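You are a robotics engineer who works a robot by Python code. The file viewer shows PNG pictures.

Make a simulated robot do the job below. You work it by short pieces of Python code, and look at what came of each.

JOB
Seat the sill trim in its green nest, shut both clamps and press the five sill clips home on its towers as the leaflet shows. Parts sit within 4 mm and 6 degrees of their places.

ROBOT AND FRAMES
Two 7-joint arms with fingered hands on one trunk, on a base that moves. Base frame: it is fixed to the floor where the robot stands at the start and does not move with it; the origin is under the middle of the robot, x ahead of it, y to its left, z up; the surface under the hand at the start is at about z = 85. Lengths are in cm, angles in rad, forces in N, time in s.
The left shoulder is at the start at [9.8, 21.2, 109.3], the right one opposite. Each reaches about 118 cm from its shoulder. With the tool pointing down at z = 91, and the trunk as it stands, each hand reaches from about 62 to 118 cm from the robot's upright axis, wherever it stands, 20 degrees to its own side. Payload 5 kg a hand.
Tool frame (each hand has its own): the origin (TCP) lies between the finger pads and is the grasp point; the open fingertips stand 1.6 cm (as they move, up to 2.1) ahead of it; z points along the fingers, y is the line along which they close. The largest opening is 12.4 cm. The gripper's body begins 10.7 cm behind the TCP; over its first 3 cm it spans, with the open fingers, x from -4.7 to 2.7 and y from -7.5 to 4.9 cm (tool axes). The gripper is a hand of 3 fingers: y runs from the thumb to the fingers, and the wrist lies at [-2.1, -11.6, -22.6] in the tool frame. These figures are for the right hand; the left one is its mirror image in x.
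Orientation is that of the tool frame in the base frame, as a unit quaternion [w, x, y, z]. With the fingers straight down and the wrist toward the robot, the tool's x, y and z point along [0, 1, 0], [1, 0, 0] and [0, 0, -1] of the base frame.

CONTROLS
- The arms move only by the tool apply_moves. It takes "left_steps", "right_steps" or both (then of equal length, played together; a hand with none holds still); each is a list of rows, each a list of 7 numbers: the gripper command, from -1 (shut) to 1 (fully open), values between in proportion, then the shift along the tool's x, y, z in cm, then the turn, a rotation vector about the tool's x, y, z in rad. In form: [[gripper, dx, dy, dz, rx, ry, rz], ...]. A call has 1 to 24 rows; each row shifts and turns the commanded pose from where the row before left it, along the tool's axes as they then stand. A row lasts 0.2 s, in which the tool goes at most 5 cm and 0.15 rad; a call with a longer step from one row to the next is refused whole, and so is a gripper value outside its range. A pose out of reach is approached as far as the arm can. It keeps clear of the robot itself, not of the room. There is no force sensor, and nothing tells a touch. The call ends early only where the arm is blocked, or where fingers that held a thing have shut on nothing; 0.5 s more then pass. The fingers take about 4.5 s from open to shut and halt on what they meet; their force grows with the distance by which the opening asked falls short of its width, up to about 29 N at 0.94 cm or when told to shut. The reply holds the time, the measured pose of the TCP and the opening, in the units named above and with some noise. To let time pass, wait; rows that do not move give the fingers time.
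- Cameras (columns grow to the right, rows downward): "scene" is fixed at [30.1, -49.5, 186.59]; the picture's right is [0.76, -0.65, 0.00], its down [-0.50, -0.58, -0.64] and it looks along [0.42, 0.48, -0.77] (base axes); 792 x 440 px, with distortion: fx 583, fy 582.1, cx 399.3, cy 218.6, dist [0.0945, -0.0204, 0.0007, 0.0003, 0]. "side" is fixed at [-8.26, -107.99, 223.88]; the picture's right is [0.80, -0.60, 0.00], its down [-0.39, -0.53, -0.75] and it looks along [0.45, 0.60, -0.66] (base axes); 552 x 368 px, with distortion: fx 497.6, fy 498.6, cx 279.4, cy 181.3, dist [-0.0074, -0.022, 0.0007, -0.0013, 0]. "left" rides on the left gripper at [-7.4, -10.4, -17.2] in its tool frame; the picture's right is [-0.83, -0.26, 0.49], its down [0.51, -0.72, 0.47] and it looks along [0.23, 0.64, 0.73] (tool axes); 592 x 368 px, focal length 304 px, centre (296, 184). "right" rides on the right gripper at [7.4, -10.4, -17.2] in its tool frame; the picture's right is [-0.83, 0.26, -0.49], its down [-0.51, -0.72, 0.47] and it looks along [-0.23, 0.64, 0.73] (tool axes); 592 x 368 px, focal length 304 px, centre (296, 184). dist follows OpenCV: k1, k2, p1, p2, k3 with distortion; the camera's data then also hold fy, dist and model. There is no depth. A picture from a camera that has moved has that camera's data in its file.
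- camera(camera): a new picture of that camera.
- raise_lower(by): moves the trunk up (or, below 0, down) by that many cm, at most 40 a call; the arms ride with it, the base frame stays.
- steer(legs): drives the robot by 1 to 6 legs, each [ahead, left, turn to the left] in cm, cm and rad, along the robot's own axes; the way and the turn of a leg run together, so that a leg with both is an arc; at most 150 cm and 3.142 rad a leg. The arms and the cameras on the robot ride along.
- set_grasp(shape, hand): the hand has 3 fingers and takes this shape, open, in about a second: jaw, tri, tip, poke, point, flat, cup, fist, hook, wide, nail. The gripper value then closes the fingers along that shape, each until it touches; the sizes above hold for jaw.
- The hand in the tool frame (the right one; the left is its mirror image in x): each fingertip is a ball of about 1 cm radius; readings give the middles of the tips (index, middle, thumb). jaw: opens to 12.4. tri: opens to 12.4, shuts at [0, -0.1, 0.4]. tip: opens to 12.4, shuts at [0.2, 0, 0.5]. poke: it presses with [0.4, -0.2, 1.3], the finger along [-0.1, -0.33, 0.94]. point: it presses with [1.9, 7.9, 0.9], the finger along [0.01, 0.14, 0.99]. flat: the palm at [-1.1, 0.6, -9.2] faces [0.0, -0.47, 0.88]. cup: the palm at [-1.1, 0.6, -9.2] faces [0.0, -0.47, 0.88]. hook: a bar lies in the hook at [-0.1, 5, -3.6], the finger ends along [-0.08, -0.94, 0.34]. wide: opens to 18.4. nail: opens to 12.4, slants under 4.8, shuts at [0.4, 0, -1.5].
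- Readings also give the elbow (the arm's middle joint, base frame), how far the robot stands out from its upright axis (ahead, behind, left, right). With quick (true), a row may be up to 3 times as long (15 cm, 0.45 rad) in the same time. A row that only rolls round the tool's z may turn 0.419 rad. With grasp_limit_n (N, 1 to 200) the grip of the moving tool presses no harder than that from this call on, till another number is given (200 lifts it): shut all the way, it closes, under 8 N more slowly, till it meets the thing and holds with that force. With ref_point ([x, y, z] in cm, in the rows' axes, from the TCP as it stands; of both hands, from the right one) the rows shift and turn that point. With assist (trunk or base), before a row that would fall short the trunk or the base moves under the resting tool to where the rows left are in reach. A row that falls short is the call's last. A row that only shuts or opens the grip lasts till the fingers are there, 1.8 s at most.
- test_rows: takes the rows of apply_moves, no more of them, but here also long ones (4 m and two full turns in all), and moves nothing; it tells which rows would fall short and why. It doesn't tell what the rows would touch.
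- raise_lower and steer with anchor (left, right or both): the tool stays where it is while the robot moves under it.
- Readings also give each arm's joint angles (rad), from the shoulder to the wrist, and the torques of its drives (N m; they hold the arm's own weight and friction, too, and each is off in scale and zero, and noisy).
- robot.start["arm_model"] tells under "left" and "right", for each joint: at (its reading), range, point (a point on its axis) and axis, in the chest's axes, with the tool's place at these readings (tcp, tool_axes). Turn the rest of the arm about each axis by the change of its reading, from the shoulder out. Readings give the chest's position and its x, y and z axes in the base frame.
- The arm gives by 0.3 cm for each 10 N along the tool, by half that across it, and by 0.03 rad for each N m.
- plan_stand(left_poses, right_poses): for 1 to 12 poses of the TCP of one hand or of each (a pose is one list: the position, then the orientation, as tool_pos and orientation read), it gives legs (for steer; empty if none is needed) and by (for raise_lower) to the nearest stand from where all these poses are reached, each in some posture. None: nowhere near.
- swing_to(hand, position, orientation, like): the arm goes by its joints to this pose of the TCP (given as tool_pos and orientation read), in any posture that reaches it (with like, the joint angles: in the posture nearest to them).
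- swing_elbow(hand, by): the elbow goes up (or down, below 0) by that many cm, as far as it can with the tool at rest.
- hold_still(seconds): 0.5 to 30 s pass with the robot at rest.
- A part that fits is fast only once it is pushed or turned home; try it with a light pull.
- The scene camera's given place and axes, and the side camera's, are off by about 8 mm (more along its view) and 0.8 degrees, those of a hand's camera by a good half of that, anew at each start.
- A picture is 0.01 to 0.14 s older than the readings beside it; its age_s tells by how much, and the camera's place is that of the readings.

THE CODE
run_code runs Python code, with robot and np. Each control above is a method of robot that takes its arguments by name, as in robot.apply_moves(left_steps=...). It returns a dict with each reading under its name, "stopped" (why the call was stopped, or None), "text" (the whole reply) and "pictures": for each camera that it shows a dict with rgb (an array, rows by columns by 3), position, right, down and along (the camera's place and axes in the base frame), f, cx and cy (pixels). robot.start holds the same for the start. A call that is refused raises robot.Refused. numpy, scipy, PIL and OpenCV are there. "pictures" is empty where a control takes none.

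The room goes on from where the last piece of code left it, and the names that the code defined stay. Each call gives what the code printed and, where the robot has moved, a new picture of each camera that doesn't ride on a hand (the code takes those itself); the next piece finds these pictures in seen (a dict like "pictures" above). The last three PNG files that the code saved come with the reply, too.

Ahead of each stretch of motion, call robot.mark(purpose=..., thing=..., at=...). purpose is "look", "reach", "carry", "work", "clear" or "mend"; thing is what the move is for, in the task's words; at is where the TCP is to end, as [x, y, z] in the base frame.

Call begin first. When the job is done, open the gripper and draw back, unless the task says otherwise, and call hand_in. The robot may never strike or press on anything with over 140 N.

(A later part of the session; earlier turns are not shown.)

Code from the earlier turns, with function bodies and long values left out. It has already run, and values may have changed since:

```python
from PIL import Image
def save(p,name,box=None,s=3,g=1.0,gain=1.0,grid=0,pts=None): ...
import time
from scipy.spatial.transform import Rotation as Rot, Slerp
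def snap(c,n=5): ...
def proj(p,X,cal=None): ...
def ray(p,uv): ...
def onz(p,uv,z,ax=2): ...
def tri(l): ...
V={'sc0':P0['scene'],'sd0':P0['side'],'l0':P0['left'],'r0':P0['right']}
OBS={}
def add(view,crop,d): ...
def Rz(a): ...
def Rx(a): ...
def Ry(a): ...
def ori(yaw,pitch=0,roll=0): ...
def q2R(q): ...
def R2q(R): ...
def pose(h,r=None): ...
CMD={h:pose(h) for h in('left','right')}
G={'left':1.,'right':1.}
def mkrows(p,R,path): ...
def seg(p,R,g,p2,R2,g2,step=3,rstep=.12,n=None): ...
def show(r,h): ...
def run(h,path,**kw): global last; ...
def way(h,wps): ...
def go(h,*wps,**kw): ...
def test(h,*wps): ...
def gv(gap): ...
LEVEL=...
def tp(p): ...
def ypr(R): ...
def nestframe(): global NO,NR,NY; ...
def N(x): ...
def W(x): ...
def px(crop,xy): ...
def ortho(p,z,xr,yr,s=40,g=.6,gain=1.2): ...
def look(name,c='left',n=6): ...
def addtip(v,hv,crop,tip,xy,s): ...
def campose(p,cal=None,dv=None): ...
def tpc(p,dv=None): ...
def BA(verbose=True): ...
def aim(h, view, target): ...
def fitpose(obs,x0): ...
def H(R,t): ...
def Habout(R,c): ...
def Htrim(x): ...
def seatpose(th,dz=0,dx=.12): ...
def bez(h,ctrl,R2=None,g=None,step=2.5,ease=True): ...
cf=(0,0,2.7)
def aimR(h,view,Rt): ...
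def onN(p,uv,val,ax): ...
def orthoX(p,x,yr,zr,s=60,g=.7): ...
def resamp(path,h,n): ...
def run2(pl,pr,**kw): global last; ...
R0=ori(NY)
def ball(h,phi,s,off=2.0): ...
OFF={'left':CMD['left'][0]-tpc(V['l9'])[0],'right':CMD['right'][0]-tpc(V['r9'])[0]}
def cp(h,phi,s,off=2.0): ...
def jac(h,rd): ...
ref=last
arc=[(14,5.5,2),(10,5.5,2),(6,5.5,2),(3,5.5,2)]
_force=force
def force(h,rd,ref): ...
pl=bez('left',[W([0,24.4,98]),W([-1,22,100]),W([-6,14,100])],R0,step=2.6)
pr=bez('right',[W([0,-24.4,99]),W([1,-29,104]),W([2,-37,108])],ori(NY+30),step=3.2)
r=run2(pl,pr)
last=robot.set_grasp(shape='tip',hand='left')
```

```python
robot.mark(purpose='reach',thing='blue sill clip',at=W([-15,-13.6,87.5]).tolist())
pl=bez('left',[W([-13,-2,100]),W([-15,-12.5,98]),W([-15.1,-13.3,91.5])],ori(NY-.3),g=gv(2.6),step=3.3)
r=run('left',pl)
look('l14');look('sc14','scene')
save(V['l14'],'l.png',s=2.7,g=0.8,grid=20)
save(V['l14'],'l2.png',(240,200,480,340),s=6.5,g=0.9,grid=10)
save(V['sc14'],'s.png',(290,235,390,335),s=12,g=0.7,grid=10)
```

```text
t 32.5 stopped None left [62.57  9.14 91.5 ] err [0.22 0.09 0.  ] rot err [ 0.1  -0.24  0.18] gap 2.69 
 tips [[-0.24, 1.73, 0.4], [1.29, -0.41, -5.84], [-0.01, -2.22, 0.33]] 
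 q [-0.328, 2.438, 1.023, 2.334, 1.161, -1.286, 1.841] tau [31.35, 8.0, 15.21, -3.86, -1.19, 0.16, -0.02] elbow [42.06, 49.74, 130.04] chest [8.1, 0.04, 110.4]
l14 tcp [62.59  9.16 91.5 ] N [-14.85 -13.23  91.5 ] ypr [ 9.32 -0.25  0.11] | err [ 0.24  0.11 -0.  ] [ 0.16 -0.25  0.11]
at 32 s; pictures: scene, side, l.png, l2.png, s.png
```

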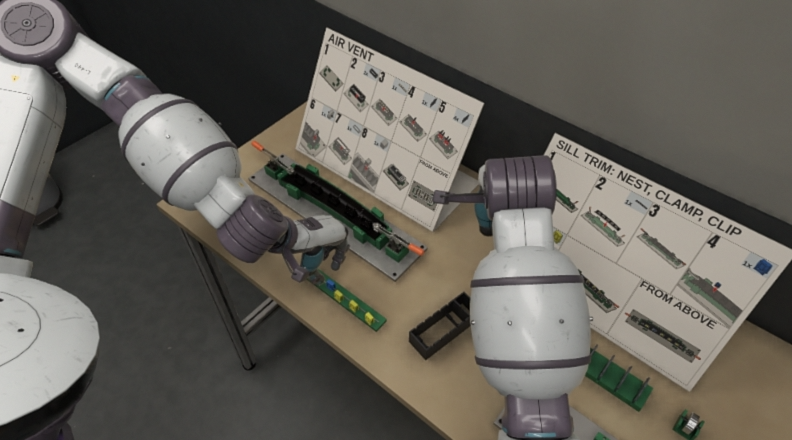

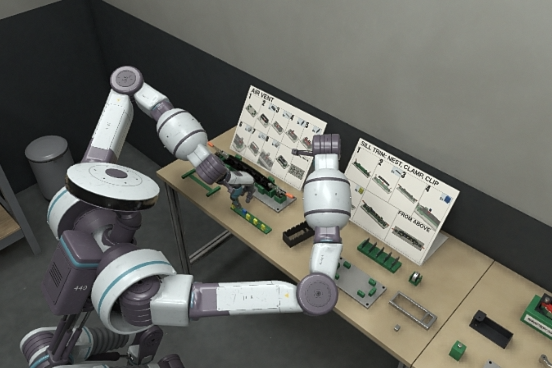

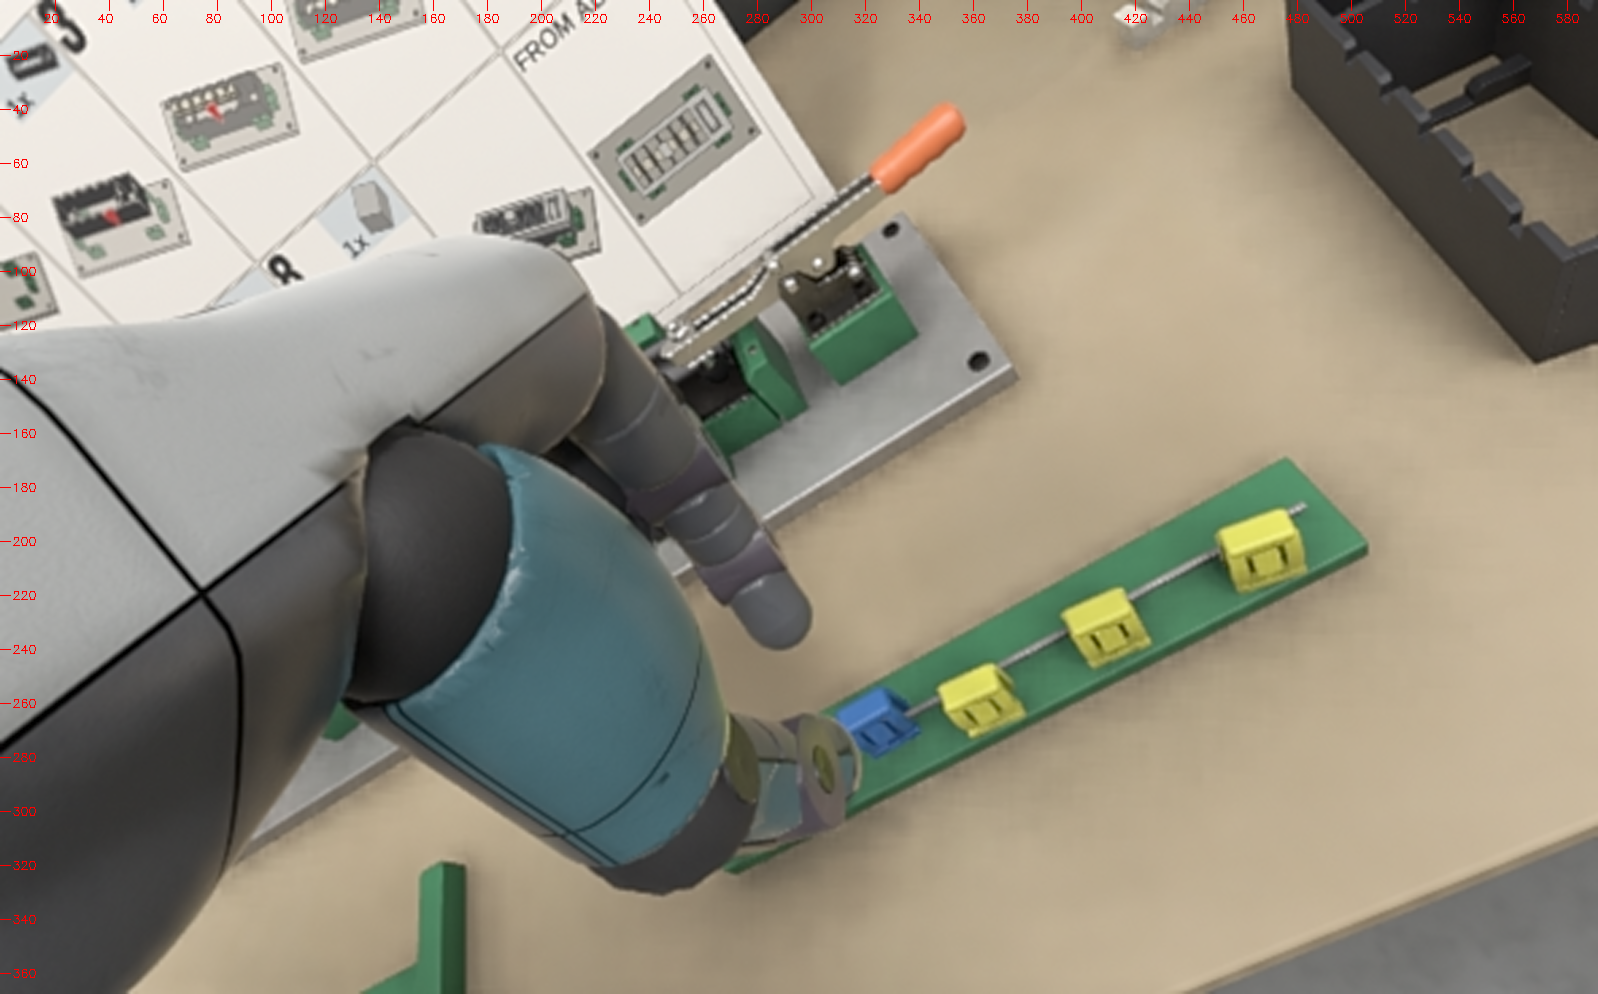

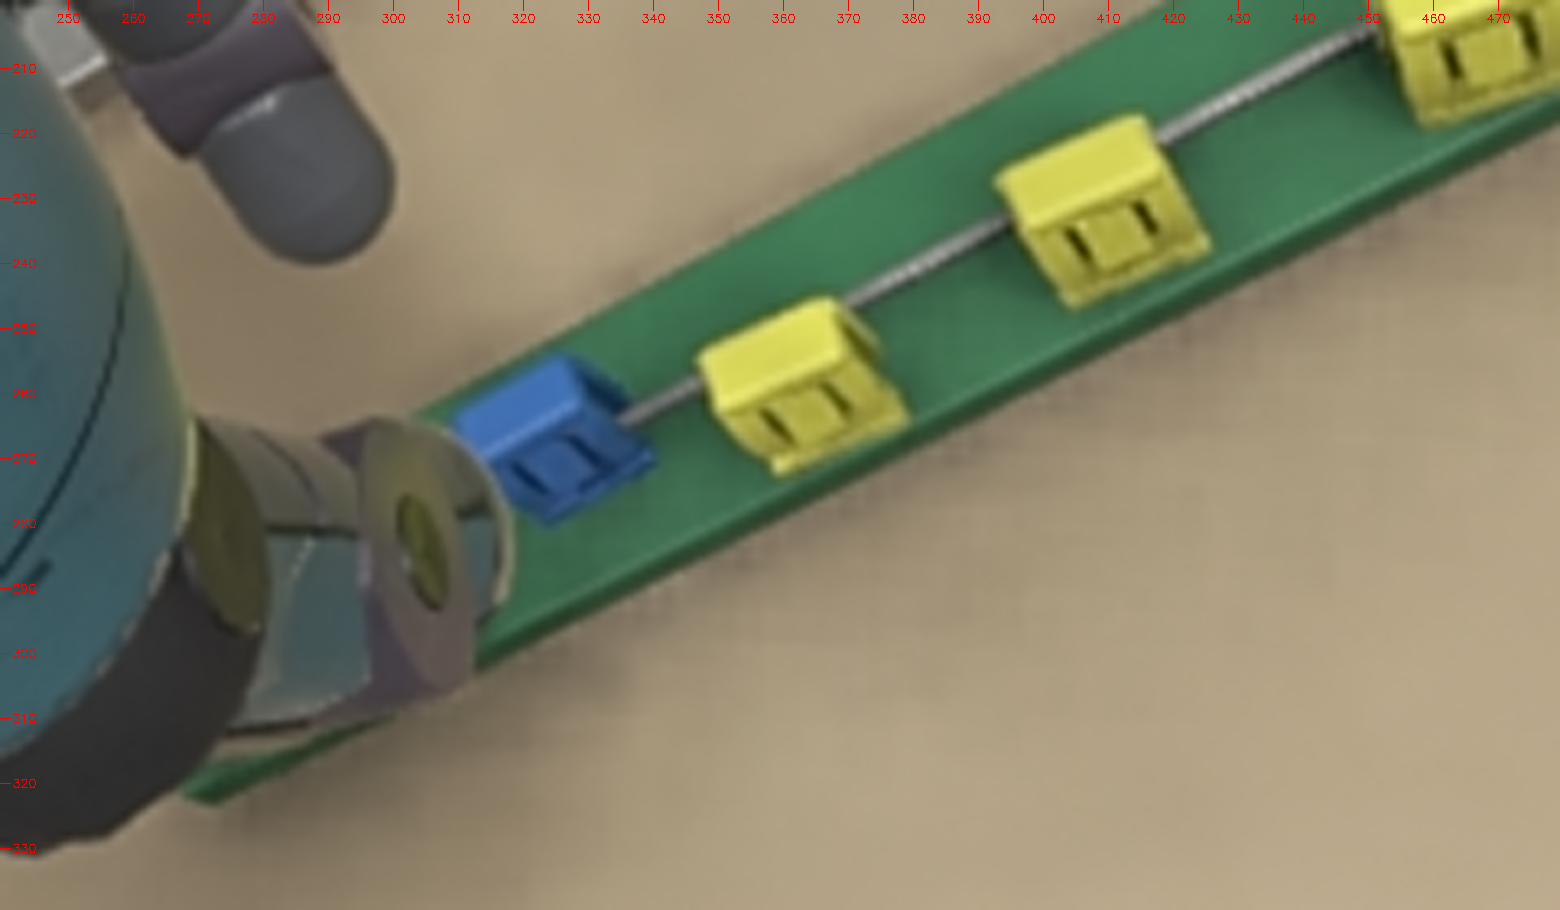

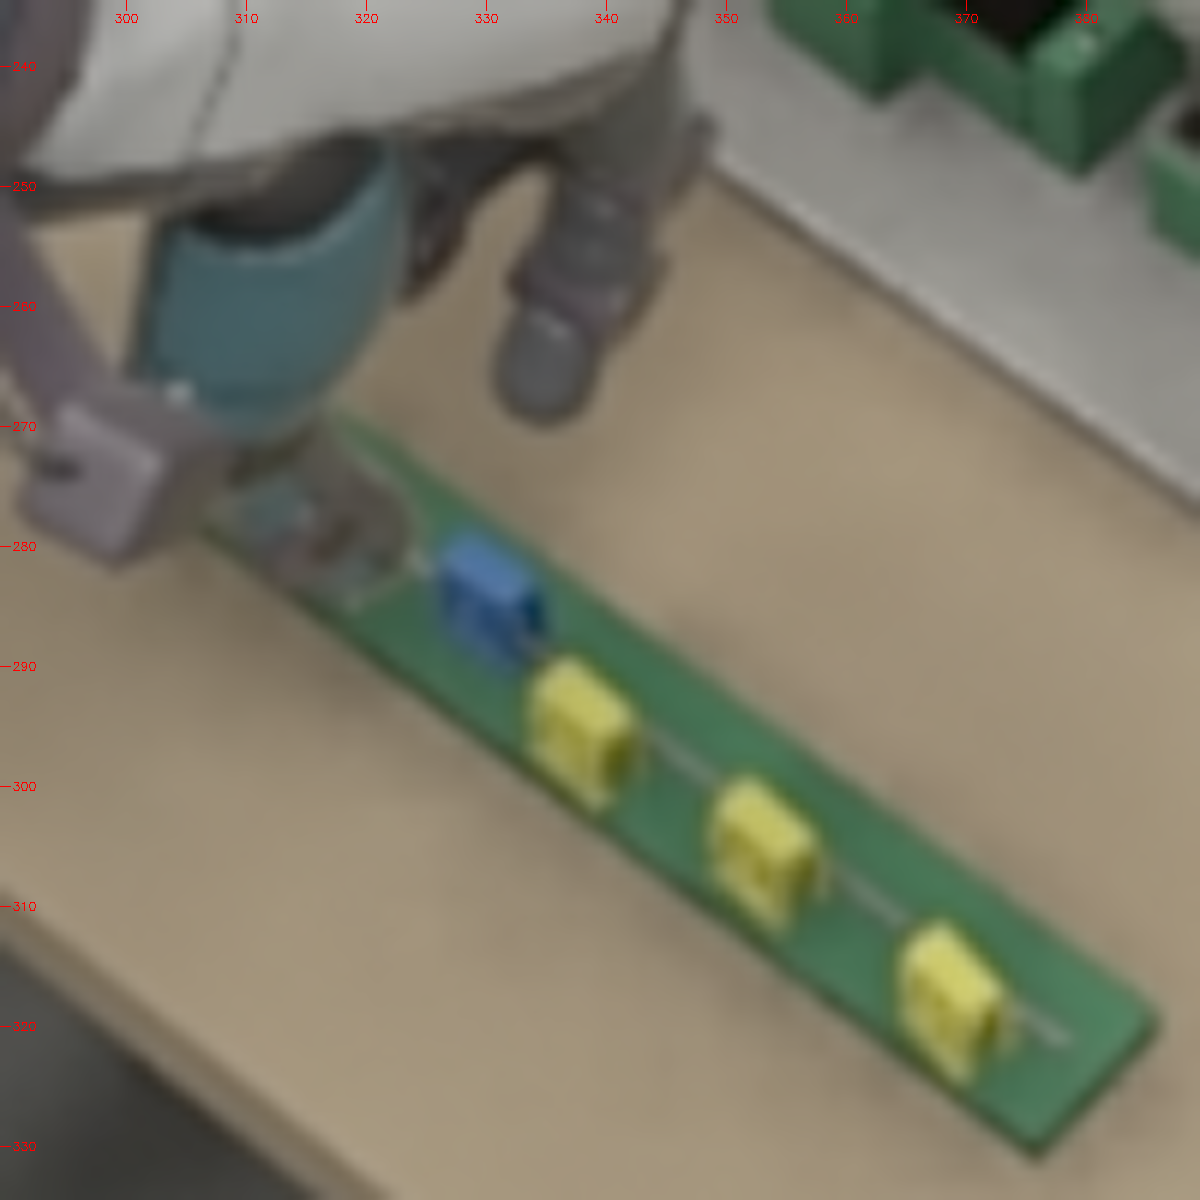

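```python
add('l14',cf,dict(C=(979,360),D=(891,230),e3=(753,350),pC=(1015,367),bRn=(918,334),bRl=(841,386),yFR=(1287,457),yNR=(1369,546),c5=(1255,532),hRs=(948,120)))
add('l14',(240,200,6.5),dict(c2=(522,405),c3=(770,352),c4=(1078,173)))
add('sc14',(290,235,12),dict(yFR=(1161,1018),yNR=(1037,1150),c2=(487,565),c3=(587,693),c4=(765,812),c5=(953,965)))
add('l1',(550,135,16),dict(yFL=(103,425),yNL=(592,825)));add('sc0',(295,255,15),dict(yFL=(287,160),yNL=(122,303)));add('l2',(420,0,6),dict(yFL=(968,785)))
add('l13',cf,dict(B=(744,647),e1=(873,665),e2=(850,597),g1a=(988,652),g1c=(1027,625),g4a=(908,510),g4c=(941,485),g3a=(1411,206),g3c=(1466,178),g2a=(1556,334),g2d=(1529,407),g1b=(1068,649),g1d=(1007,692),lf1=(808,424),lf2=(812,508),lfR=(1575,54)))
add('r13',cf,dict(C=(239,597),D=(443,514),e3=(253,406),e4=(311,390),g2a=(148,309),g2c=(164,339),g3a=(302,269),g3c=(317,298),lfR=(521,466),hRs=(403,554)))
add('l10',cf,dict(A=(1020,833),B=(910,581),e1=(1153,583),e2=(1099,505),g1a=(1352,555),g1c=(1417,515),g4a=(1179,359),g4c=(1233,324),lf1=(995,285),lf2=(990,402),g1d=(1341,626),bLn=(1125,674)))
add('r10',cf,dict(C=(586,816),D=(692,572),e3=(463,566),g2a=(216,496),g2c=(279,533),g3a=(375,328),g3c=(427,363),lfR=(709,466),g2b=(289,604),bRl=(484,659),bRn=(586,712)))
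addtip('l14','l14',(240,200,6.5),[-.25,1.75,.45],(320,188),1.3);addtip('sc14','l14',(290,235,12),[-.25,1.75,.45],(544,376),.5)
LEVEL+= [['yFR','yNR','yFL','yNL'],['c3','c4','c5']]
t=time.time();X=BA(False); nestframe(); HN=H(NR,NO);print(time.time()-t)
for k in ['yFR','yNR','yFL','yNL','c2','c3','c4','c5','hRs']: print(k,N(X[k]))
print(N(tpc(V['l14'])[0]))
save(V['l10'],'l.png',(450,90,592,200),s=11,g=0.55,gain=3,grid=10)
save(V['r10'],'r.png',(10,90,152,200),s=11,g=0.55,gain=3,grid=10)
save(V['l13'],'s.png',(335,130,480,235),s=11,g=0.55,gain=3,grid=10)
```

```text
cost 259.5020112691465
scene [0.15 0.11 0.59] [-0.03  0.05  0.04] sd [0.27 0.27 0.22] [0.13 0.13 0.09]
side [ 0.33  0.05 -0.83] [-0.41  0.11  0.18] sd [0.53 0.51 0.55] [0.15 0.15 0.15]
left [ 0.01 -0.04  0.44] [0.07 0.03 0.2 ] sd [0.05 0.06 0.11] [0.1  0.09 0.07]
right [-0.14  0.32 -0.25] [ 0.06  0.12 -0.17] sd [0.11 0.1  0.12] [0.13 0.13 0.12]
l0 [ 0.04 -0.   -0.05] [0.05 0.06 0.07]
r0 [ 0.03 -0.11  0.07] [-0.16 -0.06 -0.05]
l1 [ 0.18 -0.05 -0.06] [-0.   -0.05 -0.12]
l2 [-0.02 -0.07 -0.21] [-0.14 -0.06  0.03]
l3 [-0.04 -0.05  0.  ] [-0.07  0.03 -0.13]
l5 [-0.01 -0.05  0.02] [ 0.02  0.01 -0.02]
l6 [0.05 0.05 0.1 ] [-0.09 -0.11 -0.01]
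l7 [-0.04  0.06  0.05] [ 0.05 -0.09  0.04]
l8 [-0.13  0.05  0.11] [0.13 0.03 0.  ]
l9 [-0.04  0.   -0.  ] [0.04 0.1  0.02]
r9 [-0.05  0.12  0.  ] [ 0.02 -0.06  0.03]
l10 [ 0.04  0.03 -0.03] [0.03 0.02 0.09]
r10 [ 0.04 -0.04 -0.06] [-0.06  0.07  0.1 ]
l13 [0.06 0.06 0.  ] [ 0.05  0.01 -0.05]
r13 [-0.03  0.02  0.01] [ 0.11  0.11 -0.05]
l14 [-0.04 -0.02 -0.01] [-0.02  0.06 -0.  ]
g1b [70.78 32.5  86.19] [0.06 0.06 0.09] {'sc0': 0.8, 'l0': 0.1, 'l1': 0.3, 'l2': 0.4, 'l3': 0.2, 'l5': 0.2, 'l6': 0.4, 'l7': 0.0, 'l8': 0.4, 'l13': 1.0}
g2b [74.11 12.94 86.18] [0.06 0.07 0.09] {'sc0': 0.6, 'l0': 1.2, 'l1': 0.4, 'l2': 0.5, 'l5': 0.7, 'l6': 0.0, 'l7': 0.3, 'l8': 0.2, 'r9': 0.4, 'r10': 0.3}
e2 [74.25 39.64 89.42] [0.06 0.06 0.09] {'l0': 0.4, 'l1': 0.1, 'l8': 0.1, 'l9': 0.2, 'l13': 2.4, 'l10': 0.4}
g4a [77.18 36.09 90.37] [0.07 0.06 0.1 ] {'l0': 0.2, 'l1': 0.0, 'l2': 0.0, 'l9': 0.3, 'l13': 3.3, 'l10': 0.2}
g4c [77.55 34.45 90.39] [0.07 0.06 0.1 ] {'l0': 0.4, 'l1': 0.1, 'l2': 0.4, 'l9': 0.0, 'l13': 2.6, 'l10': 0.2}
l1 l1 [-1.42 -2.06]; l1 l1 [-0.21 -0.19]; l2 l2 [-0.24 -1.36]; l2 l2 [-0.59  0.58]; sc2 l2 [0.32 0.  ]; sc2 l2 [ 0.34 -0.05]; sc2 l2 [-0.82  1.03]; sc0 r0 [-0.66  0.19]; sc0 r0 [0.35 0.08]; sc0 l0 [-0.02 -0.4 ]; sc0 l0 [-0.38  0.06]; sc8 l8 [0.11 0.37]; sc8 l8 [-0.34  0.26]; l8 l8 [ 0.09 -0.39]; l8 l8 [-0.14  0.64]; l14 l14 [ 0.35 -0.01]; sc14 l14 [-0.18  0.19]; nest [75.07 24.65  0.  ] 9.511744662026262
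7.612623691558838
yFR [-13.34 -27.02  85.75]
yNR [-16.53 -26.99  85.73]
yFL [-13.41  -7.08  85.76]
yNL [-16.58  -7.04  85.75]
c2 [-15.27 -13.94  88.39]
c3 [-15.84 -16.68  87.86]
c4 [-15.67 -20.5   87.87]
c5 [-15.78 -24.7   87.86]
hRs [ -0.03 -24.75  92.02]
[-14.91 -13.23  91.49]
at 32 s; pictures: l.png, r.png, s.png
```

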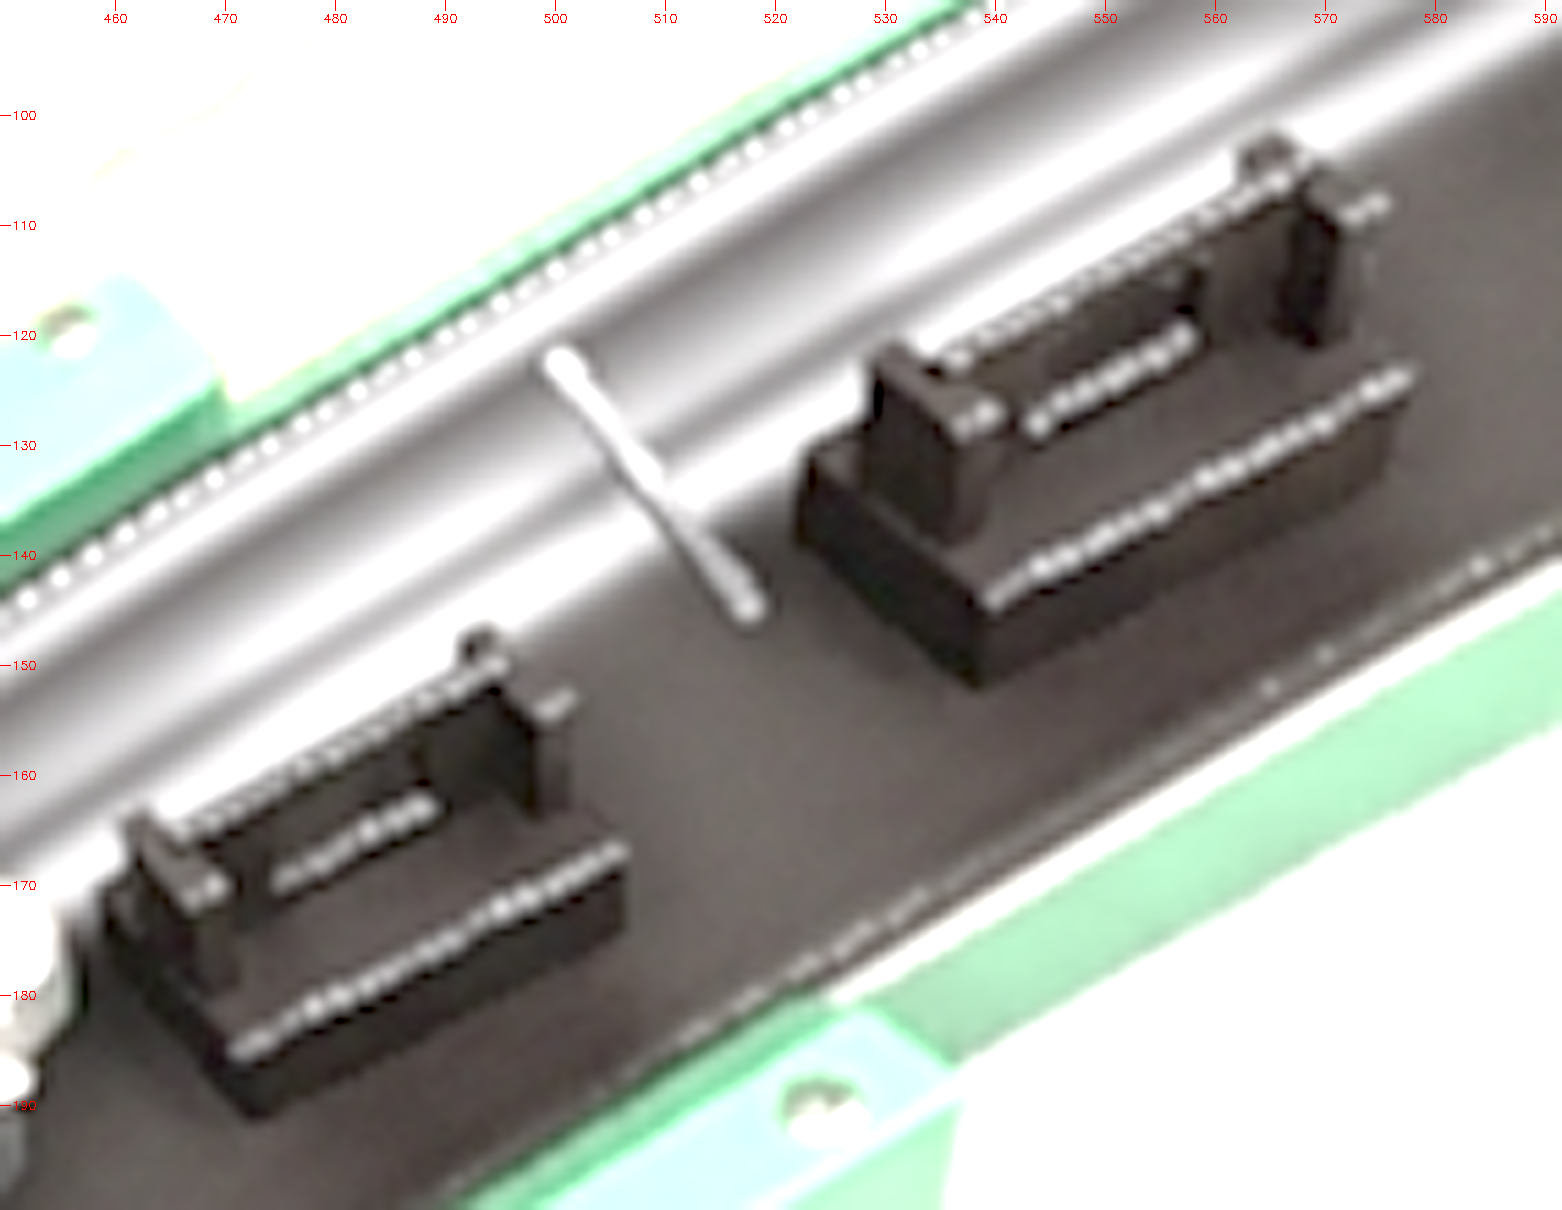

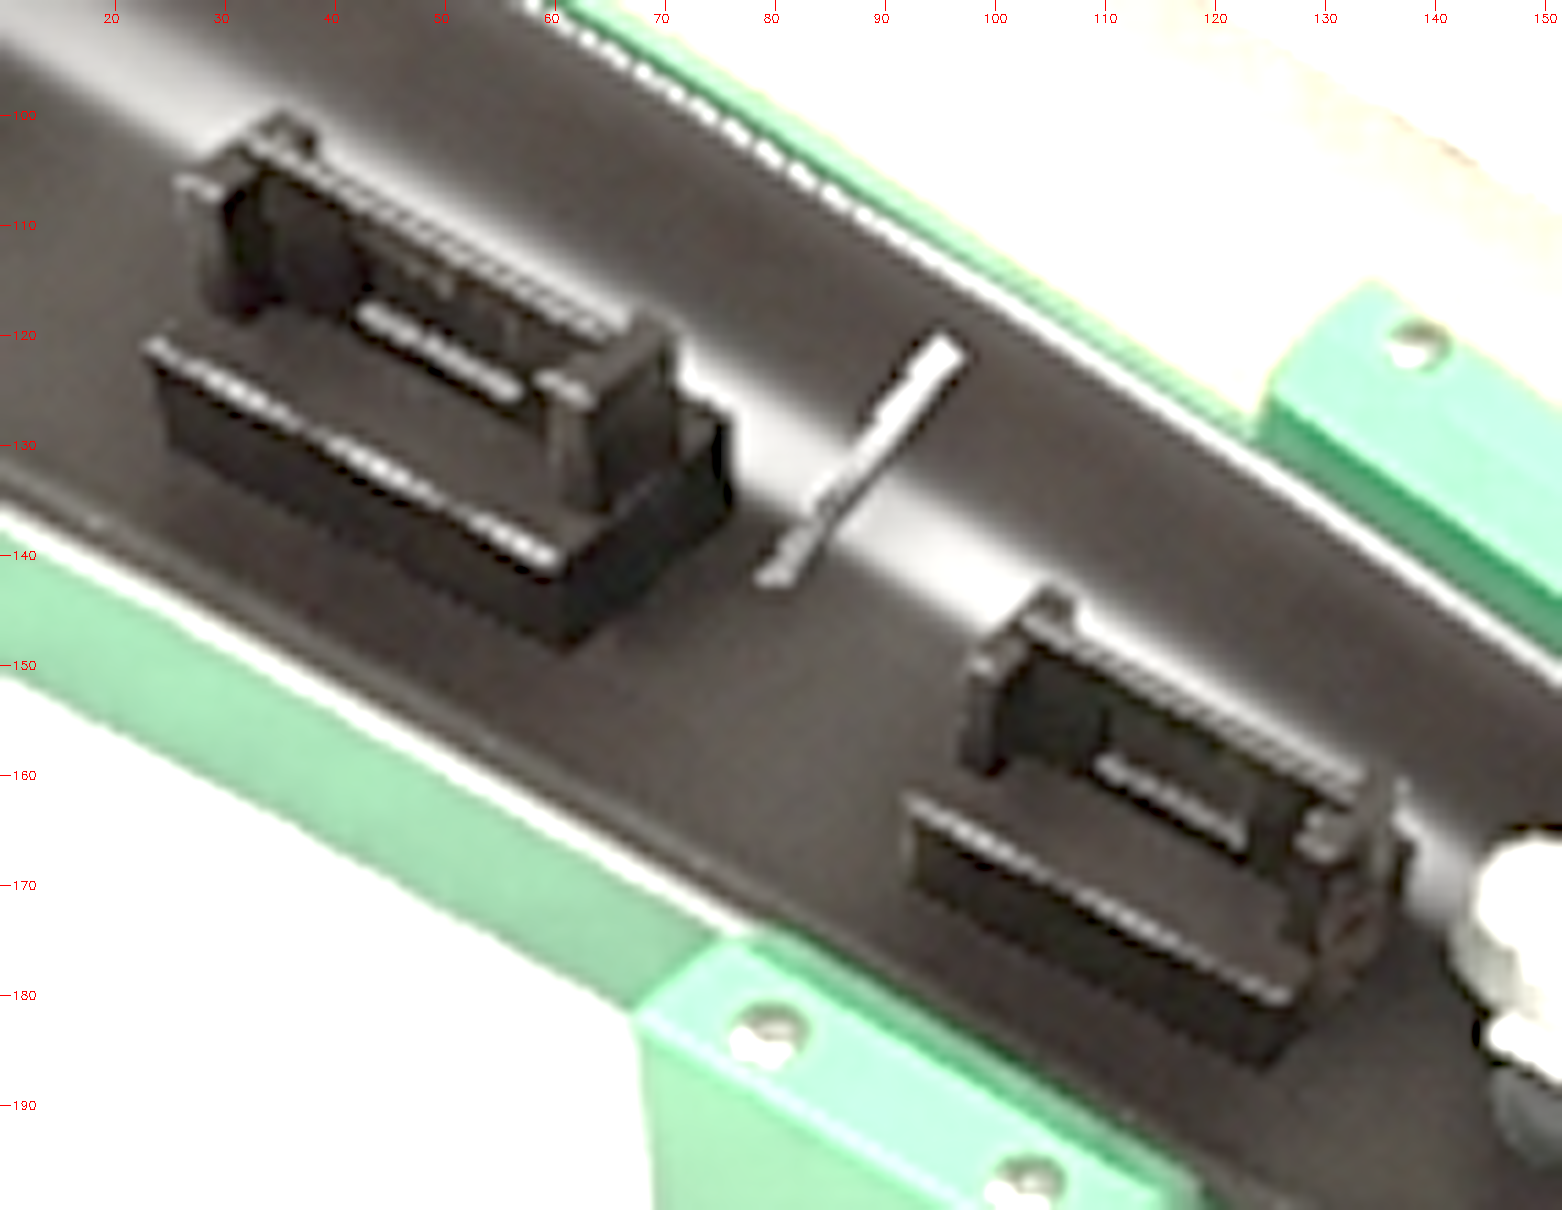

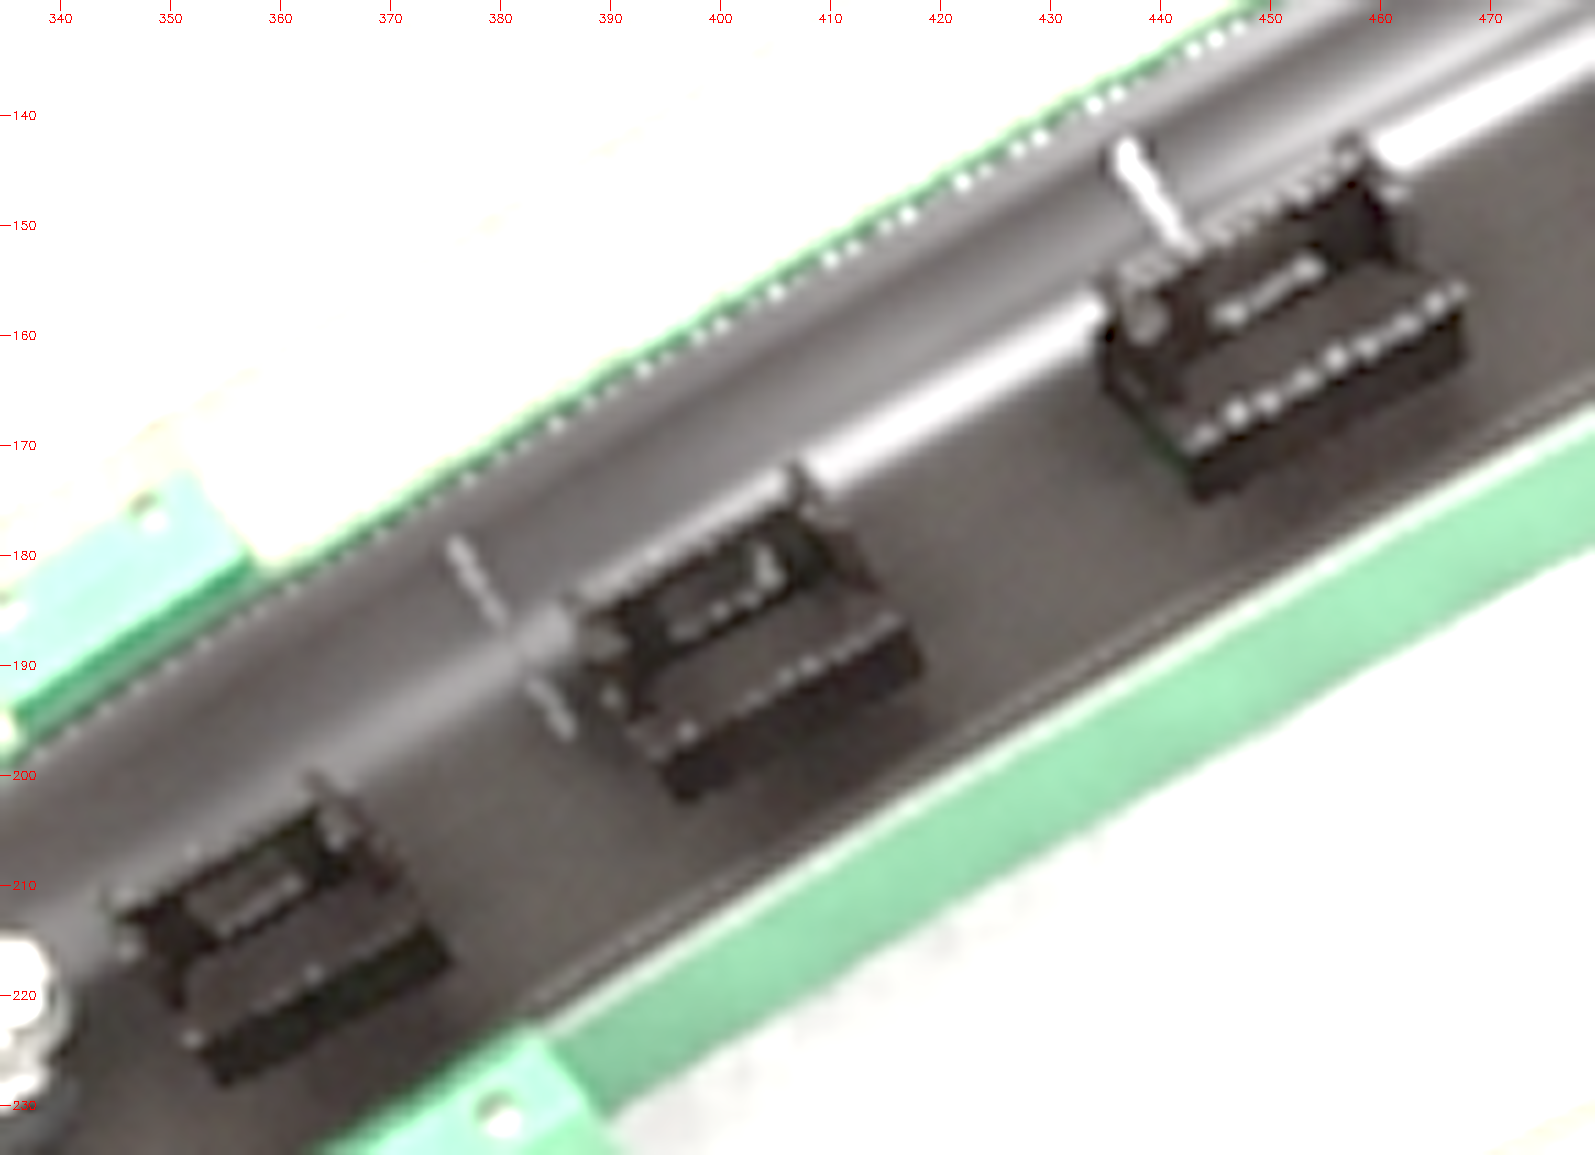

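```python
for k in('e2','g4a','g4c'): del OBS[k]['l13']
add('l13',(335,130,11),dict(g4c=(148,512),g1c=(499,1112)))
save(V['l9'],'l.png',(410,155,590,275),s=9,g=0.55,gain=3,grid=10)
save(V['r9'],'r.png',(10,150,190,270),s=9,g=0.55,gain=3,grid=10)
save(V['l13'],'s.png',(475,55,592,155),s=11,g=0.55,gain=3,grid=10)
```

```text
at 32 s; pictures: l.png, r.png, s.png
```

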